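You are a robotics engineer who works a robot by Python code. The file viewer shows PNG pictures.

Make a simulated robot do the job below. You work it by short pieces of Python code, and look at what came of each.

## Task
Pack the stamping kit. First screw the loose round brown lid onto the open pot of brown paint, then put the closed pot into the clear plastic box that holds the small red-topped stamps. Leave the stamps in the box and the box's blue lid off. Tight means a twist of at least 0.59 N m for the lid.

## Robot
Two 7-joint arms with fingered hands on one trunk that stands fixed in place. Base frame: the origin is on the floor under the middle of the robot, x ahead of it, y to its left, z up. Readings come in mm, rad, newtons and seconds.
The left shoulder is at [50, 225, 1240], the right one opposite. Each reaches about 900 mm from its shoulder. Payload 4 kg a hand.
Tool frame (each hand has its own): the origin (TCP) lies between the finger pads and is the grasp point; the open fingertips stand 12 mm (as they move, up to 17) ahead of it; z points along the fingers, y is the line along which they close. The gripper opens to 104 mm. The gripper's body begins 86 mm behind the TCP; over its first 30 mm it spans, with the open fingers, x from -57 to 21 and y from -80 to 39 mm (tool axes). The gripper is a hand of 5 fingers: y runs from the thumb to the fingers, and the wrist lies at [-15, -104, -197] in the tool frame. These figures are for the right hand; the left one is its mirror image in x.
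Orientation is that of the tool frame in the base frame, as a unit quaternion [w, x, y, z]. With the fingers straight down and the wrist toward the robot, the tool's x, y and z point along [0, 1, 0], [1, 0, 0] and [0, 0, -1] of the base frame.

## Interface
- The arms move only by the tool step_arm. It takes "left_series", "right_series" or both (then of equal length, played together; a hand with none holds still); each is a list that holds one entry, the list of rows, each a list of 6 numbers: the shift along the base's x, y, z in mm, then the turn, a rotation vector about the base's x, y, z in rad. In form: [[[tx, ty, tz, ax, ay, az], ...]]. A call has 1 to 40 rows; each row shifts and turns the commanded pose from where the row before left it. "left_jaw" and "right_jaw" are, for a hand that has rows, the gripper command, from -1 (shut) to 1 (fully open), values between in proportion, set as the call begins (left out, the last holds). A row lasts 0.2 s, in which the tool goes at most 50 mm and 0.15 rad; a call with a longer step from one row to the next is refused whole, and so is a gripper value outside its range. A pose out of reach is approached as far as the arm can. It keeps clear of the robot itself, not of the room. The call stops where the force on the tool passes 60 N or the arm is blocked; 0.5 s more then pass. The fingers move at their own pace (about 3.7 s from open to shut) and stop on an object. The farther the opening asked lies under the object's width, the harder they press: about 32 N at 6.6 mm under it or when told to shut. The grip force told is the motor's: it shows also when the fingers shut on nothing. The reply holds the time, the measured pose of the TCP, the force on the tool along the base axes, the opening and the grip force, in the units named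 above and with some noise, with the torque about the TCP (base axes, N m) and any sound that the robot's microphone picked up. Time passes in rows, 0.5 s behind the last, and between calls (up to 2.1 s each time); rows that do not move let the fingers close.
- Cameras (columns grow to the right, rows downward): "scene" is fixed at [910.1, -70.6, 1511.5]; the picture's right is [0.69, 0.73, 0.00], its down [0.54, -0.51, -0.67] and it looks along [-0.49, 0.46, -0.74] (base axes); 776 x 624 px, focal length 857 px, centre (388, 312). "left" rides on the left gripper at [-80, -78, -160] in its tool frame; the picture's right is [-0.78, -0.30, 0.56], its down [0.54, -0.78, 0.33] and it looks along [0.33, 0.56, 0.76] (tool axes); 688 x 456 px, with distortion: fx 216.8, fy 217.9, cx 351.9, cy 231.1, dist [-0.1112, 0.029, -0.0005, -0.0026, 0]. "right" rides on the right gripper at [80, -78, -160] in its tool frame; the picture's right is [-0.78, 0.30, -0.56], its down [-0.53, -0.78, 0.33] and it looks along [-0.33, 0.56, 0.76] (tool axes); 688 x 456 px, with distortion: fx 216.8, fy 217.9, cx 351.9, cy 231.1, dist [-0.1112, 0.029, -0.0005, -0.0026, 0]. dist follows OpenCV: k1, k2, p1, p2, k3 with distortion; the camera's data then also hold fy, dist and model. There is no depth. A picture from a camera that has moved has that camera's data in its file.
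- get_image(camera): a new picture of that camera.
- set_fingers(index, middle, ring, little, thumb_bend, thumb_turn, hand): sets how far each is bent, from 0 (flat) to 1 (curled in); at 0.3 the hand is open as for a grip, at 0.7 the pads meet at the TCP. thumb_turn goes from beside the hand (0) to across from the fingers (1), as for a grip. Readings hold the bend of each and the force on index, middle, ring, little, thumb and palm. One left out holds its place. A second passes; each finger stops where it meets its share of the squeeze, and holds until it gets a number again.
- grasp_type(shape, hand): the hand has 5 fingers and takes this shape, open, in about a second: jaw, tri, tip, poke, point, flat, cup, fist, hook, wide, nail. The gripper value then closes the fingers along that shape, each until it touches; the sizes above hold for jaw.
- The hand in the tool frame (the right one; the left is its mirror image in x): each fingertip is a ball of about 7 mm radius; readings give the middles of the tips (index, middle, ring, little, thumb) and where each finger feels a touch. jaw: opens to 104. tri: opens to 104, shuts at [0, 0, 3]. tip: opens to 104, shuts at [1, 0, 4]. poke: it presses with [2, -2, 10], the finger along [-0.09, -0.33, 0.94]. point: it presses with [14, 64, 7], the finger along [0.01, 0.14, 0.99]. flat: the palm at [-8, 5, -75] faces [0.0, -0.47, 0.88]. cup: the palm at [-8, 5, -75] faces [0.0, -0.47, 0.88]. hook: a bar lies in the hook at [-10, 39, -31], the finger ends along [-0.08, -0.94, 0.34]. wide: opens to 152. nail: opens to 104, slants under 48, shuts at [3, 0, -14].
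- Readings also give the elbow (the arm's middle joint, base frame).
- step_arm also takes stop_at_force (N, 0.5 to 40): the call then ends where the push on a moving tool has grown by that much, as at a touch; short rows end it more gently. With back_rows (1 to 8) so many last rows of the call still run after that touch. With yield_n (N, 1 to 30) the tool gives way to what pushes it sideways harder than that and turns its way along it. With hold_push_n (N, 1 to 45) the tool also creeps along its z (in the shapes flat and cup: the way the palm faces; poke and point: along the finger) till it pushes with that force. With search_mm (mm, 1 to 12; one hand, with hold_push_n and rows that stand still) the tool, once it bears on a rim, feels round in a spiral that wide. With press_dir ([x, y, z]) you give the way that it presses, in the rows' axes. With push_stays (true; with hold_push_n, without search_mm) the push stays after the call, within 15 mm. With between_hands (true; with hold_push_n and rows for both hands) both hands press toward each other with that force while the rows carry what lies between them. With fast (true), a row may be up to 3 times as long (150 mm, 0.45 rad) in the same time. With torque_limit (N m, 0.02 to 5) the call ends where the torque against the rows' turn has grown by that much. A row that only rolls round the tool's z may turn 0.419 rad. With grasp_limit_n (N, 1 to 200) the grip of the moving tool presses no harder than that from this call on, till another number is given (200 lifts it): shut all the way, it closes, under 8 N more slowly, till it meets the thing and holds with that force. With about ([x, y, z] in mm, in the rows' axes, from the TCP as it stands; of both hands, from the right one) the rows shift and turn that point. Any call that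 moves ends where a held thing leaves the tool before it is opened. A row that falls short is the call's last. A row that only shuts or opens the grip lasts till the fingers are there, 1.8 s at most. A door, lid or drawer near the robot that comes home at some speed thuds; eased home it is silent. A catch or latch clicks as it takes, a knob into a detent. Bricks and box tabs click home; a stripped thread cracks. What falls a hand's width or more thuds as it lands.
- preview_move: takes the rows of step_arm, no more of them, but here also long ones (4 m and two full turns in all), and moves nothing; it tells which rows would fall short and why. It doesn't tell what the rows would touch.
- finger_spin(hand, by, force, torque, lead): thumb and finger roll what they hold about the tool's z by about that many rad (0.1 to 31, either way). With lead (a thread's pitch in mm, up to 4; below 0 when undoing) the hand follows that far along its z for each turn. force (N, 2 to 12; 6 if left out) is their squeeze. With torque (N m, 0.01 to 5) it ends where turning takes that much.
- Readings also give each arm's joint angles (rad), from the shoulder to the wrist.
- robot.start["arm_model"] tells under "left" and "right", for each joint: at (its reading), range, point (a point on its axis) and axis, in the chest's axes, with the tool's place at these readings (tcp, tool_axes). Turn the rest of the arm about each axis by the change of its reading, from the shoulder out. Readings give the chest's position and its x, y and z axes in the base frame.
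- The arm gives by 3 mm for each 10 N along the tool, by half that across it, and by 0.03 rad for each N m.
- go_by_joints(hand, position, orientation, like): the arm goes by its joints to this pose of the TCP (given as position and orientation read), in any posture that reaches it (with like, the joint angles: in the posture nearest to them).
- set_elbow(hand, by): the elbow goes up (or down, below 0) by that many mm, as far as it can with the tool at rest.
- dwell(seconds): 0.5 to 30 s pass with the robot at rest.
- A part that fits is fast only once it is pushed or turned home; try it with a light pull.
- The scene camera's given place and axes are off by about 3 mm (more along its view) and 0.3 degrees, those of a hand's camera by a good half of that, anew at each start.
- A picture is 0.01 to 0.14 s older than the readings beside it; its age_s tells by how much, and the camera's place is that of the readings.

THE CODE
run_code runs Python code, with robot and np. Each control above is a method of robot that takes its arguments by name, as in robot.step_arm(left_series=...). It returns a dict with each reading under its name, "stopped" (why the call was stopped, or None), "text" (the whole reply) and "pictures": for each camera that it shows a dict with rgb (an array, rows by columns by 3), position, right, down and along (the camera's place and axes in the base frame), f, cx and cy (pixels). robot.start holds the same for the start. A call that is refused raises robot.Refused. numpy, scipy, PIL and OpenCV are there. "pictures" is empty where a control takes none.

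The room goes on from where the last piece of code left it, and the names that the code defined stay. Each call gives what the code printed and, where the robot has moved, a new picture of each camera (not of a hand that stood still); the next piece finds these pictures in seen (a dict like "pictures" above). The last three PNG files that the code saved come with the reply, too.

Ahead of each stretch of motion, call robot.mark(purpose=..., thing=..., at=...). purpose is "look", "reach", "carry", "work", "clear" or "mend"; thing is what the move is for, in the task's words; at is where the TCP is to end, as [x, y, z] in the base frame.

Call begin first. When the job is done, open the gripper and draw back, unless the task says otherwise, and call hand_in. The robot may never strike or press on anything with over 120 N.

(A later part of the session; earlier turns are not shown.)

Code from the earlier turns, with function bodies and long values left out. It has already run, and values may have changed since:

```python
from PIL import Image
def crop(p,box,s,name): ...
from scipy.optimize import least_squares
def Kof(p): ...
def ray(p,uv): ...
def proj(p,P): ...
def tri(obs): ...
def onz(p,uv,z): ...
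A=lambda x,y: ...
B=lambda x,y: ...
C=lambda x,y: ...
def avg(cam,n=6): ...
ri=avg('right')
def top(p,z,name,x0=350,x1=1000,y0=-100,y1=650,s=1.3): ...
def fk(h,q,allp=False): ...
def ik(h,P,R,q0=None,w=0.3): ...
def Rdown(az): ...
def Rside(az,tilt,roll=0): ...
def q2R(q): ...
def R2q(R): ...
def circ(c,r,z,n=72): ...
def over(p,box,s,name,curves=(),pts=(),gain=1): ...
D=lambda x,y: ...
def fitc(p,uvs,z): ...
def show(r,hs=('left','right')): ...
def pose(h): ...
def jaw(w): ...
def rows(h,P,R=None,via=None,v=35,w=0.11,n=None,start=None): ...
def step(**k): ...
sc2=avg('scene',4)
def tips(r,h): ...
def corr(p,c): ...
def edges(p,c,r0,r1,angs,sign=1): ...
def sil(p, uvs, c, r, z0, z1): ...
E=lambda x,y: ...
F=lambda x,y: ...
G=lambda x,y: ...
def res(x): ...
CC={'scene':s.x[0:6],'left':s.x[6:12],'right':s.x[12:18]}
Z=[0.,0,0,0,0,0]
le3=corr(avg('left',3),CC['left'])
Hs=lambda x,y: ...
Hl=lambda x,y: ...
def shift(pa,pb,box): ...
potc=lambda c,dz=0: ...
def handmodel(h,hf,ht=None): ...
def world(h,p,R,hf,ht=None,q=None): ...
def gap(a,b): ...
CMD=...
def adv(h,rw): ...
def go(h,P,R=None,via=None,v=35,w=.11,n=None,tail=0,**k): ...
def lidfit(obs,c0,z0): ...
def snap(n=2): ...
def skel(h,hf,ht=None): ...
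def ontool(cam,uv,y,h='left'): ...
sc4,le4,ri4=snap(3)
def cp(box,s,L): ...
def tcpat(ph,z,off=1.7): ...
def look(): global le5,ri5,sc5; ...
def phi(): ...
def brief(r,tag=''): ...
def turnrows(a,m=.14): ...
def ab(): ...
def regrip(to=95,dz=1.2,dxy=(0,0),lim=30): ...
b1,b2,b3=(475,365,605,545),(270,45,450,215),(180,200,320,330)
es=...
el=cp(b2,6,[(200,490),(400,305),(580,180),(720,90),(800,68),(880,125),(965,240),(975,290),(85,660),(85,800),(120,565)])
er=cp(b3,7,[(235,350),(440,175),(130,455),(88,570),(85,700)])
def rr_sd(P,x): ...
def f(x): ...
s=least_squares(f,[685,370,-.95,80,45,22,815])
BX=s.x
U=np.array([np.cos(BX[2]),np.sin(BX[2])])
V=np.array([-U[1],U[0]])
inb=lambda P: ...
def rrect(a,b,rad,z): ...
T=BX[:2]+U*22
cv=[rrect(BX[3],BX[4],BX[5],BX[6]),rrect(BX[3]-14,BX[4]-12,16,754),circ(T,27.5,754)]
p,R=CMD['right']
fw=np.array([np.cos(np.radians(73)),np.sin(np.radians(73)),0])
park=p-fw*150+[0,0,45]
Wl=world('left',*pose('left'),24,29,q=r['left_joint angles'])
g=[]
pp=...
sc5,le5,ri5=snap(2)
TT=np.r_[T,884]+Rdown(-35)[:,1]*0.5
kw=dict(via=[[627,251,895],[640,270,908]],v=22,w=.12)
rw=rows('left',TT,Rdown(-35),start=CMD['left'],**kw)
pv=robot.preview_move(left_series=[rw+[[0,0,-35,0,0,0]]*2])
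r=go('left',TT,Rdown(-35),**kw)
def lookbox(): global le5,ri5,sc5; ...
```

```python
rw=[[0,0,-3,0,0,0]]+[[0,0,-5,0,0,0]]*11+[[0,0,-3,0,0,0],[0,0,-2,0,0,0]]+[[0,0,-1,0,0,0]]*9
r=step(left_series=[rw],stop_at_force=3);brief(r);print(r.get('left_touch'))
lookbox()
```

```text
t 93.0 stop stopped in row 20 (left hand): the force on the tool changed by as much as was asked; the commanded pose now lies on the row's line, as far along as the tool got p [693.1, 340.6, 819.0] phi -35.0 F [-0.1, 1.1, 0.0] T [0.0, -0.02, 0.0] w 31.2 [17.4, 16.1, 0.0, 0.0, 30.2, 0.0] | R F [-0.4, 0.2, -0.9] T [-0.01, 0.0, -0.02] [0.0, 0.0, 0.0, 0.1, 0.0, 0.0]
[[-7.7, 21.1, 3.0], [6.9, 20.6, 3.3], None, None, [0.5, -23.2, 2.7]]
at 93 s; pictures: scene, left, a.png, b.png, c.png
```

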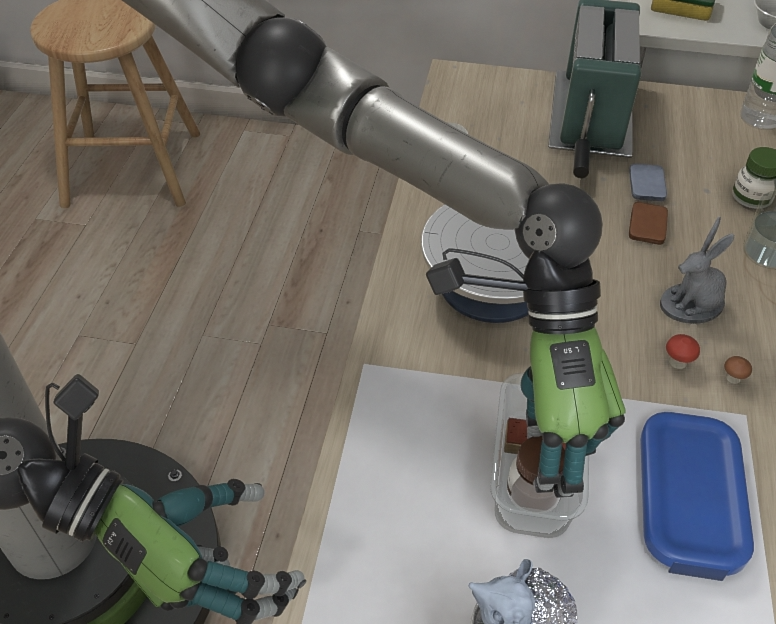

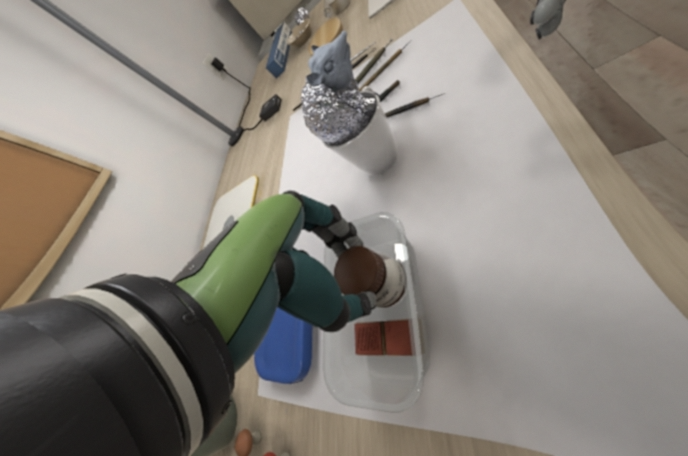

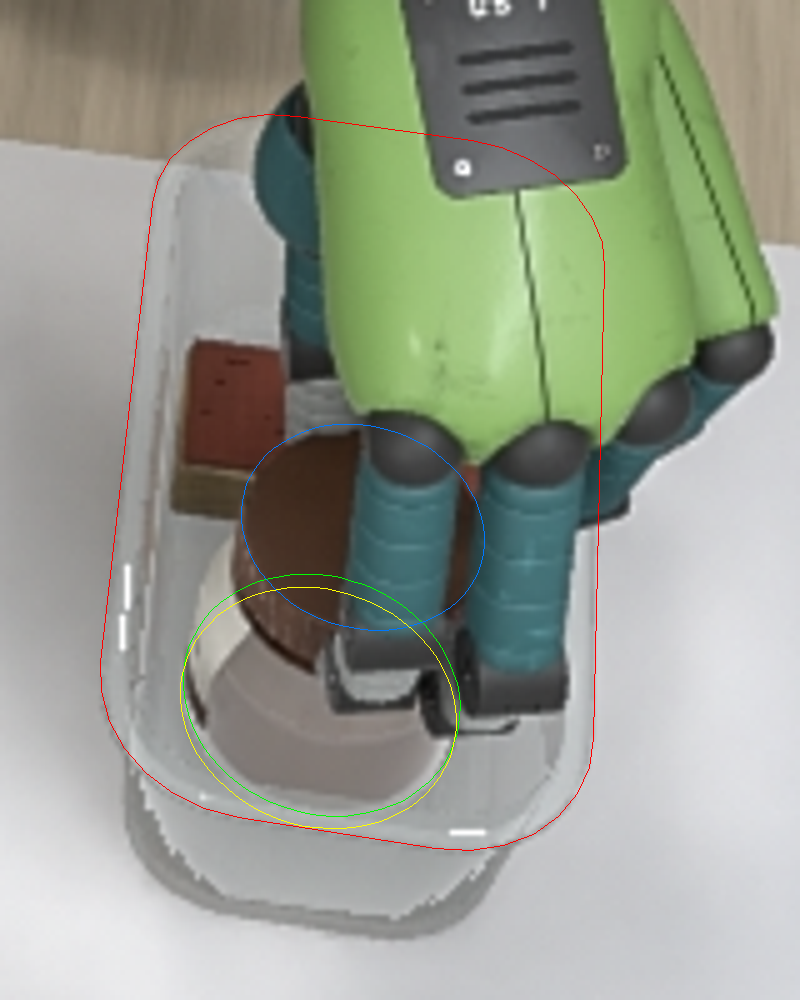

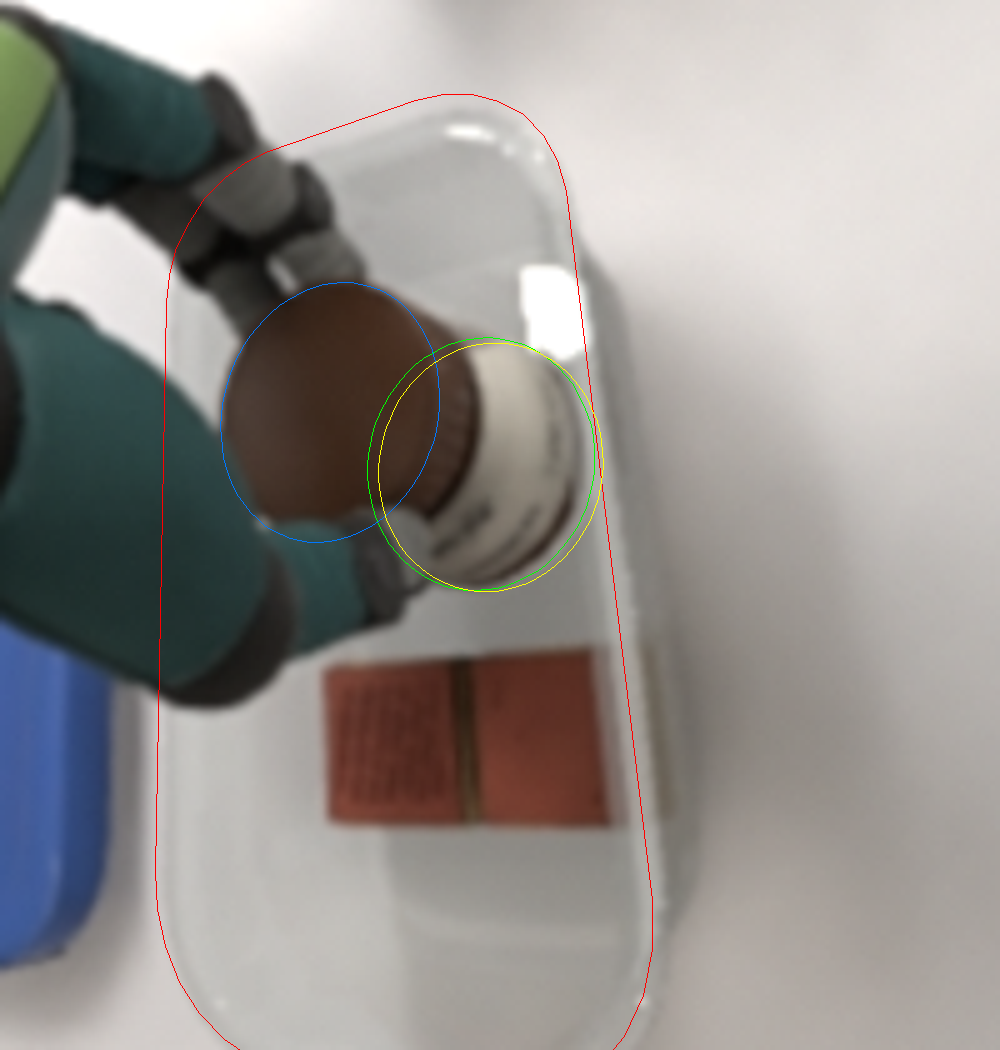

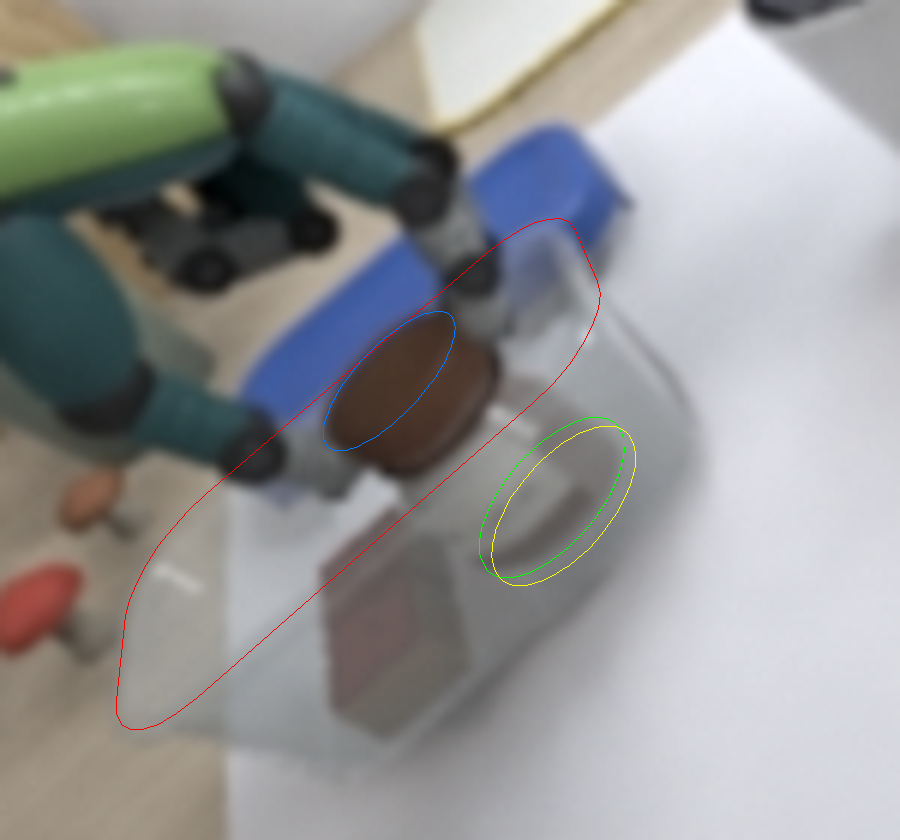

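```python
CMD['left']=pose('left');p,R=CMD['left'];end=np.array([600,345,965.])
rw=rows('left',end,R,via=[p+[0,0,70],p+[0,0,125]],start=CMD['left'],v=28)
pv=robot.preview_move(left_series=[rw]);assert pv['text'].startswith('every'),pv['text']
robot.mark(purpose='clear',thing='closed pot of brown paint',at=[float(v) for v in end])
r=step(left_series=[[Z]],left_jaw=jaw(60));brief(r)
assert max(r['left_finger forces'])<1 and r['left_width']>54
r=step(left_series=[rw]);brief(r)
sc5,le5,ri5=snap(3)
over(sc5,(470,350,630,550),5,'a.png',gain=1.2);over(le5,(320,190,480,370),6,'b.png',gain=1.2);over(ri5,(150,190,300,330),6,'c.png',gain=1.1)
for n,b in [('stamps',(510,415,585,467)),('blue lid',(640,408,750,585)),('sculpture',(475,562,590,598))]: print(n,shift(sc2,sc5,b))
```

```text
t 94.7 stop None p [693.1, 340.5, 818.9] phi -35.0 F [0.7, -0.6, 0.4] T [0.0, -0.01, 0.01] w 61.0 [0.0, 0.1, 0.0, 0.0, 0.0, 0.0] | R F [0.5, -0.1, 0.0] T [0.03, 0.03, -0.01] [0.1, 0.1, 0.0, 0.1, 0.1, 0.1]
 t 97.0 stop None p [598.3, 347.0, 962.8] phi -34.8 F [-0.7, 0.4, 0.4] T [0.01, -0.01, -0.02] w 61.0 [0.0, 0.1, 0.0, 0.1, 0.1, 0.0] | R F [-0.2, 1.5, 0.2] T [-0.01, -0.04, -0.01] [0.0, 0.1, 0.1, 0.0, 0.0, 0.0]
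stamps (array([-9.6, -0.6]), 0.7521161437034607)
blue lid (array([-4.8, -1.2]), 0.9427247047424316)
sculpture (array([-7.8, -6.4]), 0.7988516092300415)
at 97 s; pictures: scene, left, a.png, b.png, c.png
```

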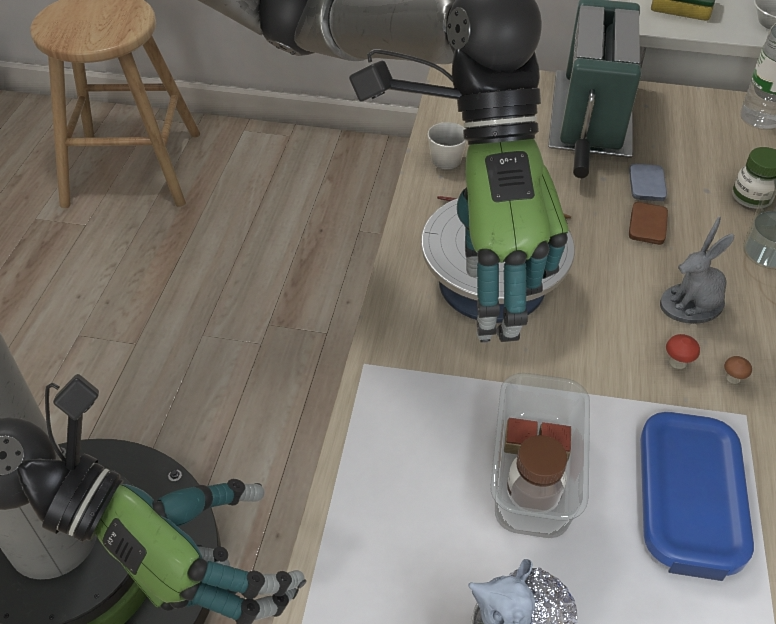

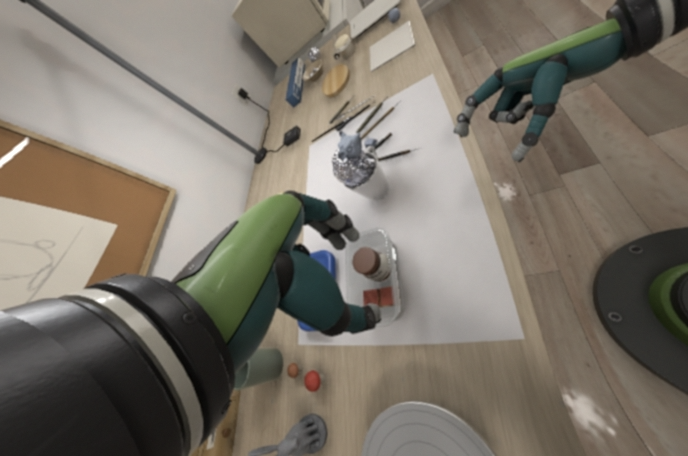

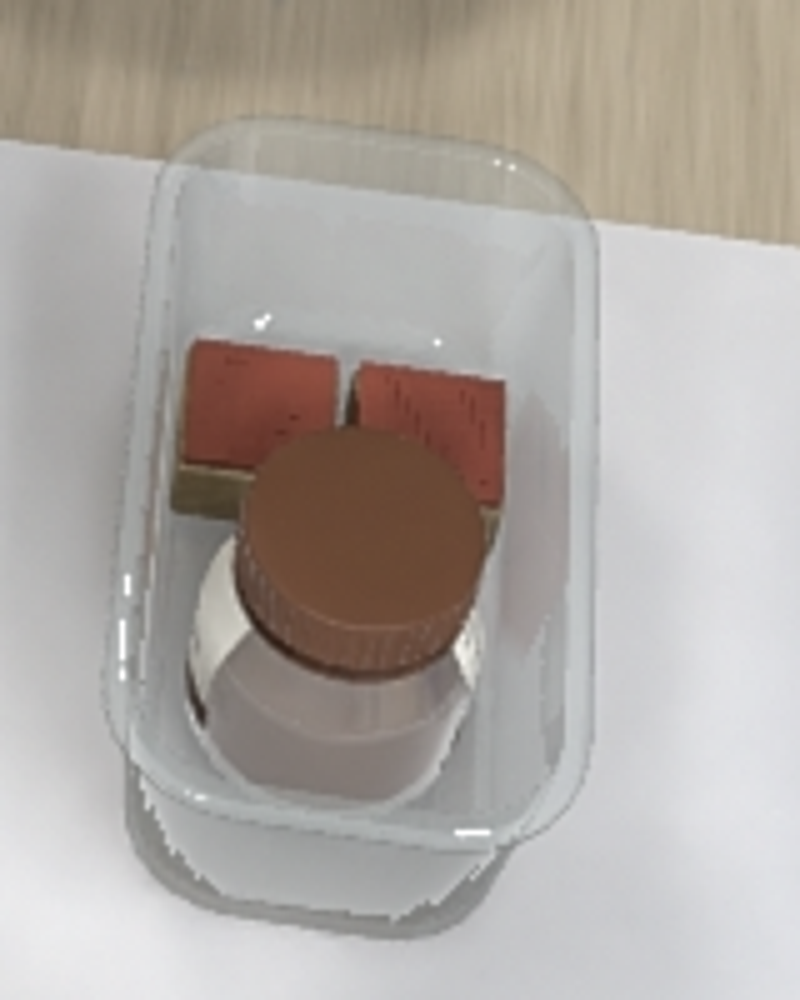

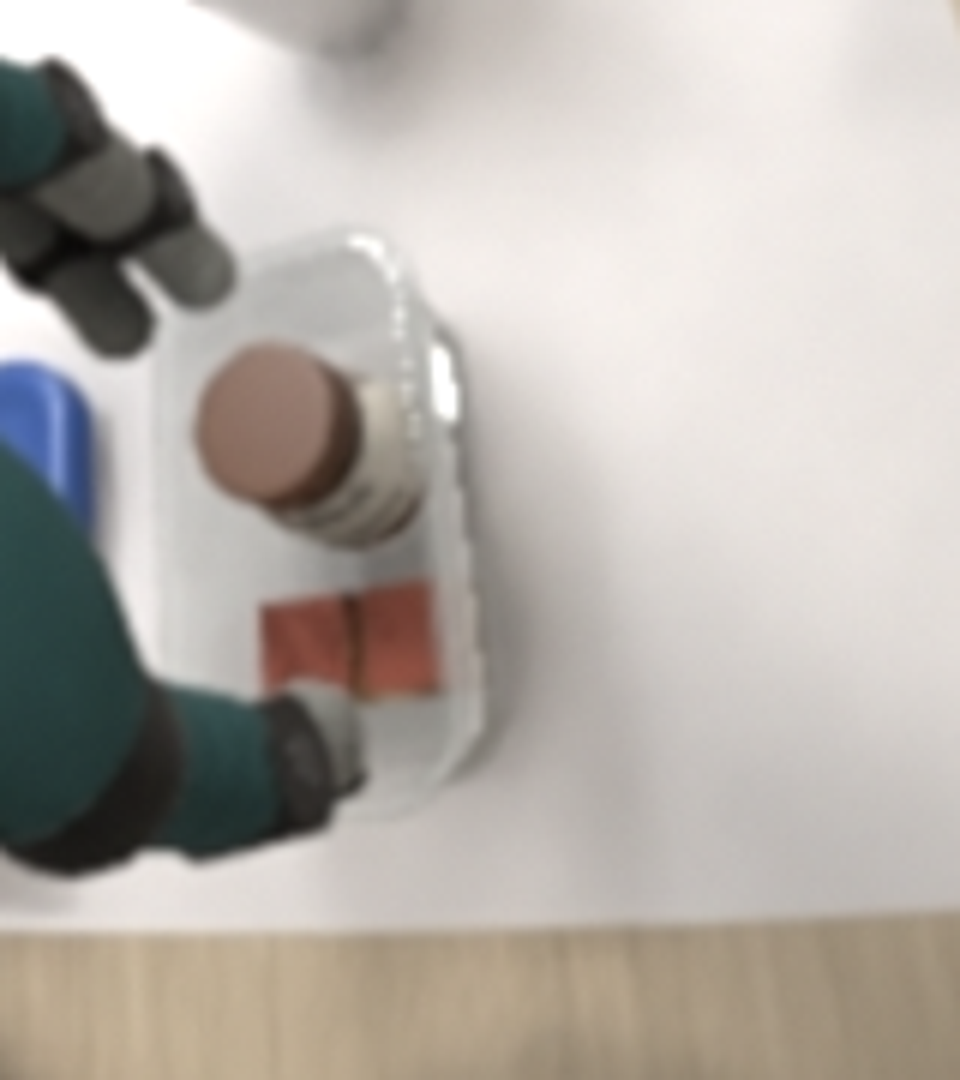

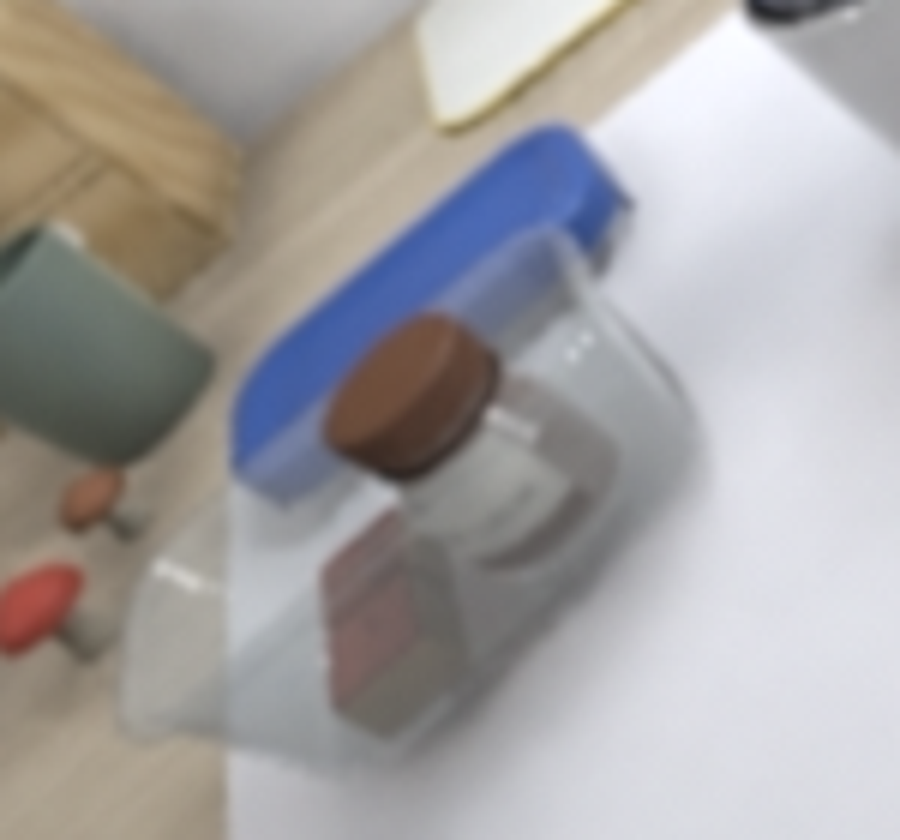

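```python
print('sculpture since pot was gripped',shift(sc4,sc5,(475,562,590,598)))
ims=[Image.fromarray(np.asarray(p['rgb']).astype(np.uint8)).crop((455,545,600,624)).resize((580,316),Image.BICUBIC) for p in (sc2,sc4,sc5)]
o=Image.new('RGB',(580,948));[o.paste(m,(0,316*i)) for i,m in enumerate(ims)];o.save('a.png')
top(corr(ri,CC['right']),752,'b.png',x0=600,x1=1150,y0=-250,y1=400);top(le5,752,'c.png',x0=600,x1=1150,y0=-250,y1=400)
```

```text
sculpture since pot was gripped (array([-1.4, -3.2]), 0.7985632419586182)
at 97 s; pictures: a.png, b.png, c.png
```

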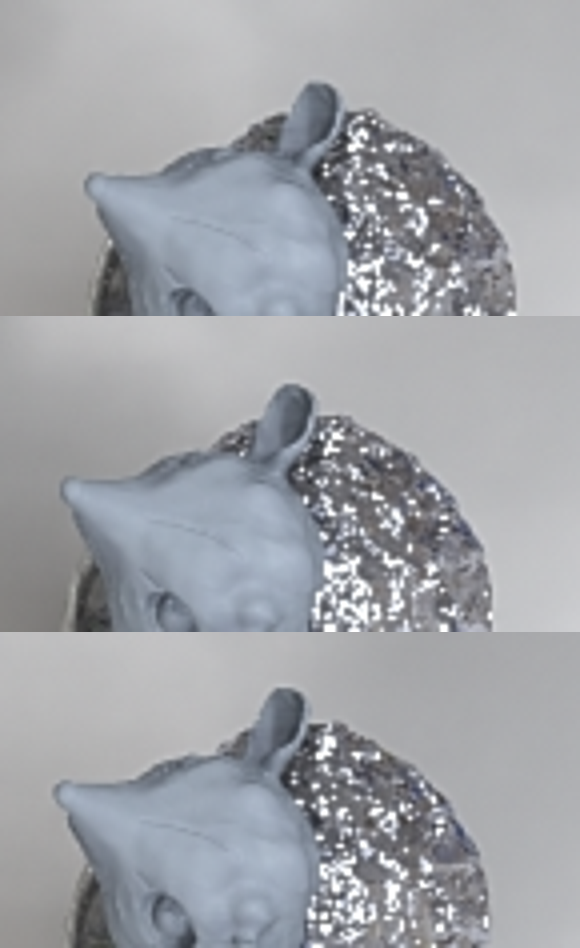

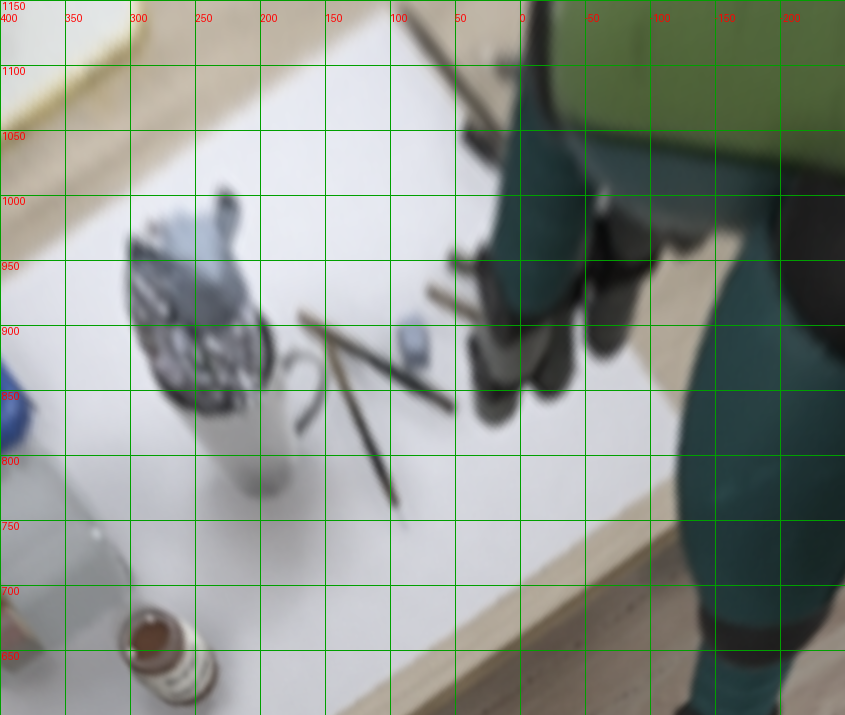

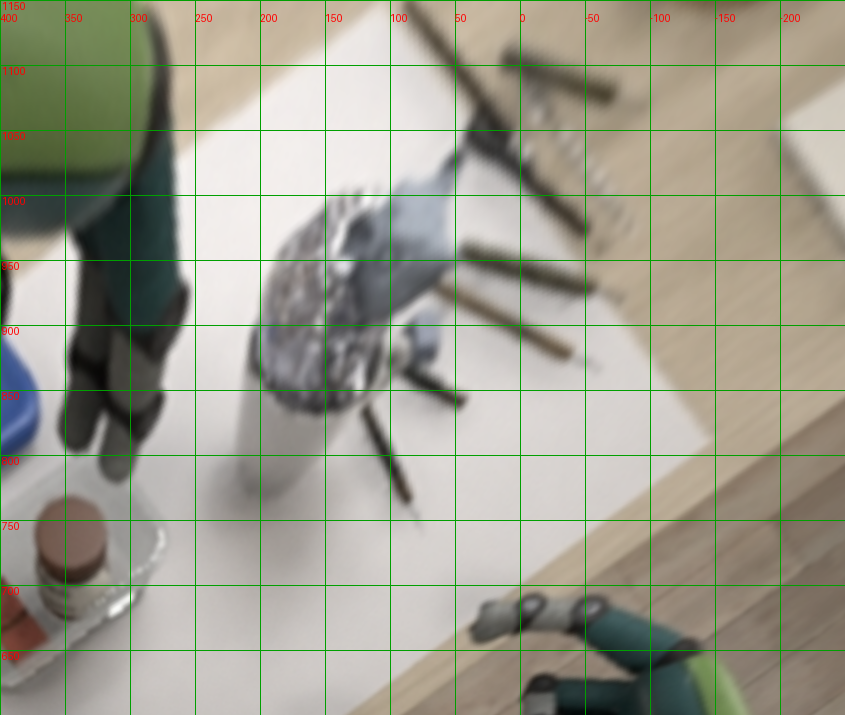

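Request:
hand_in()

```text
Handed in.
```

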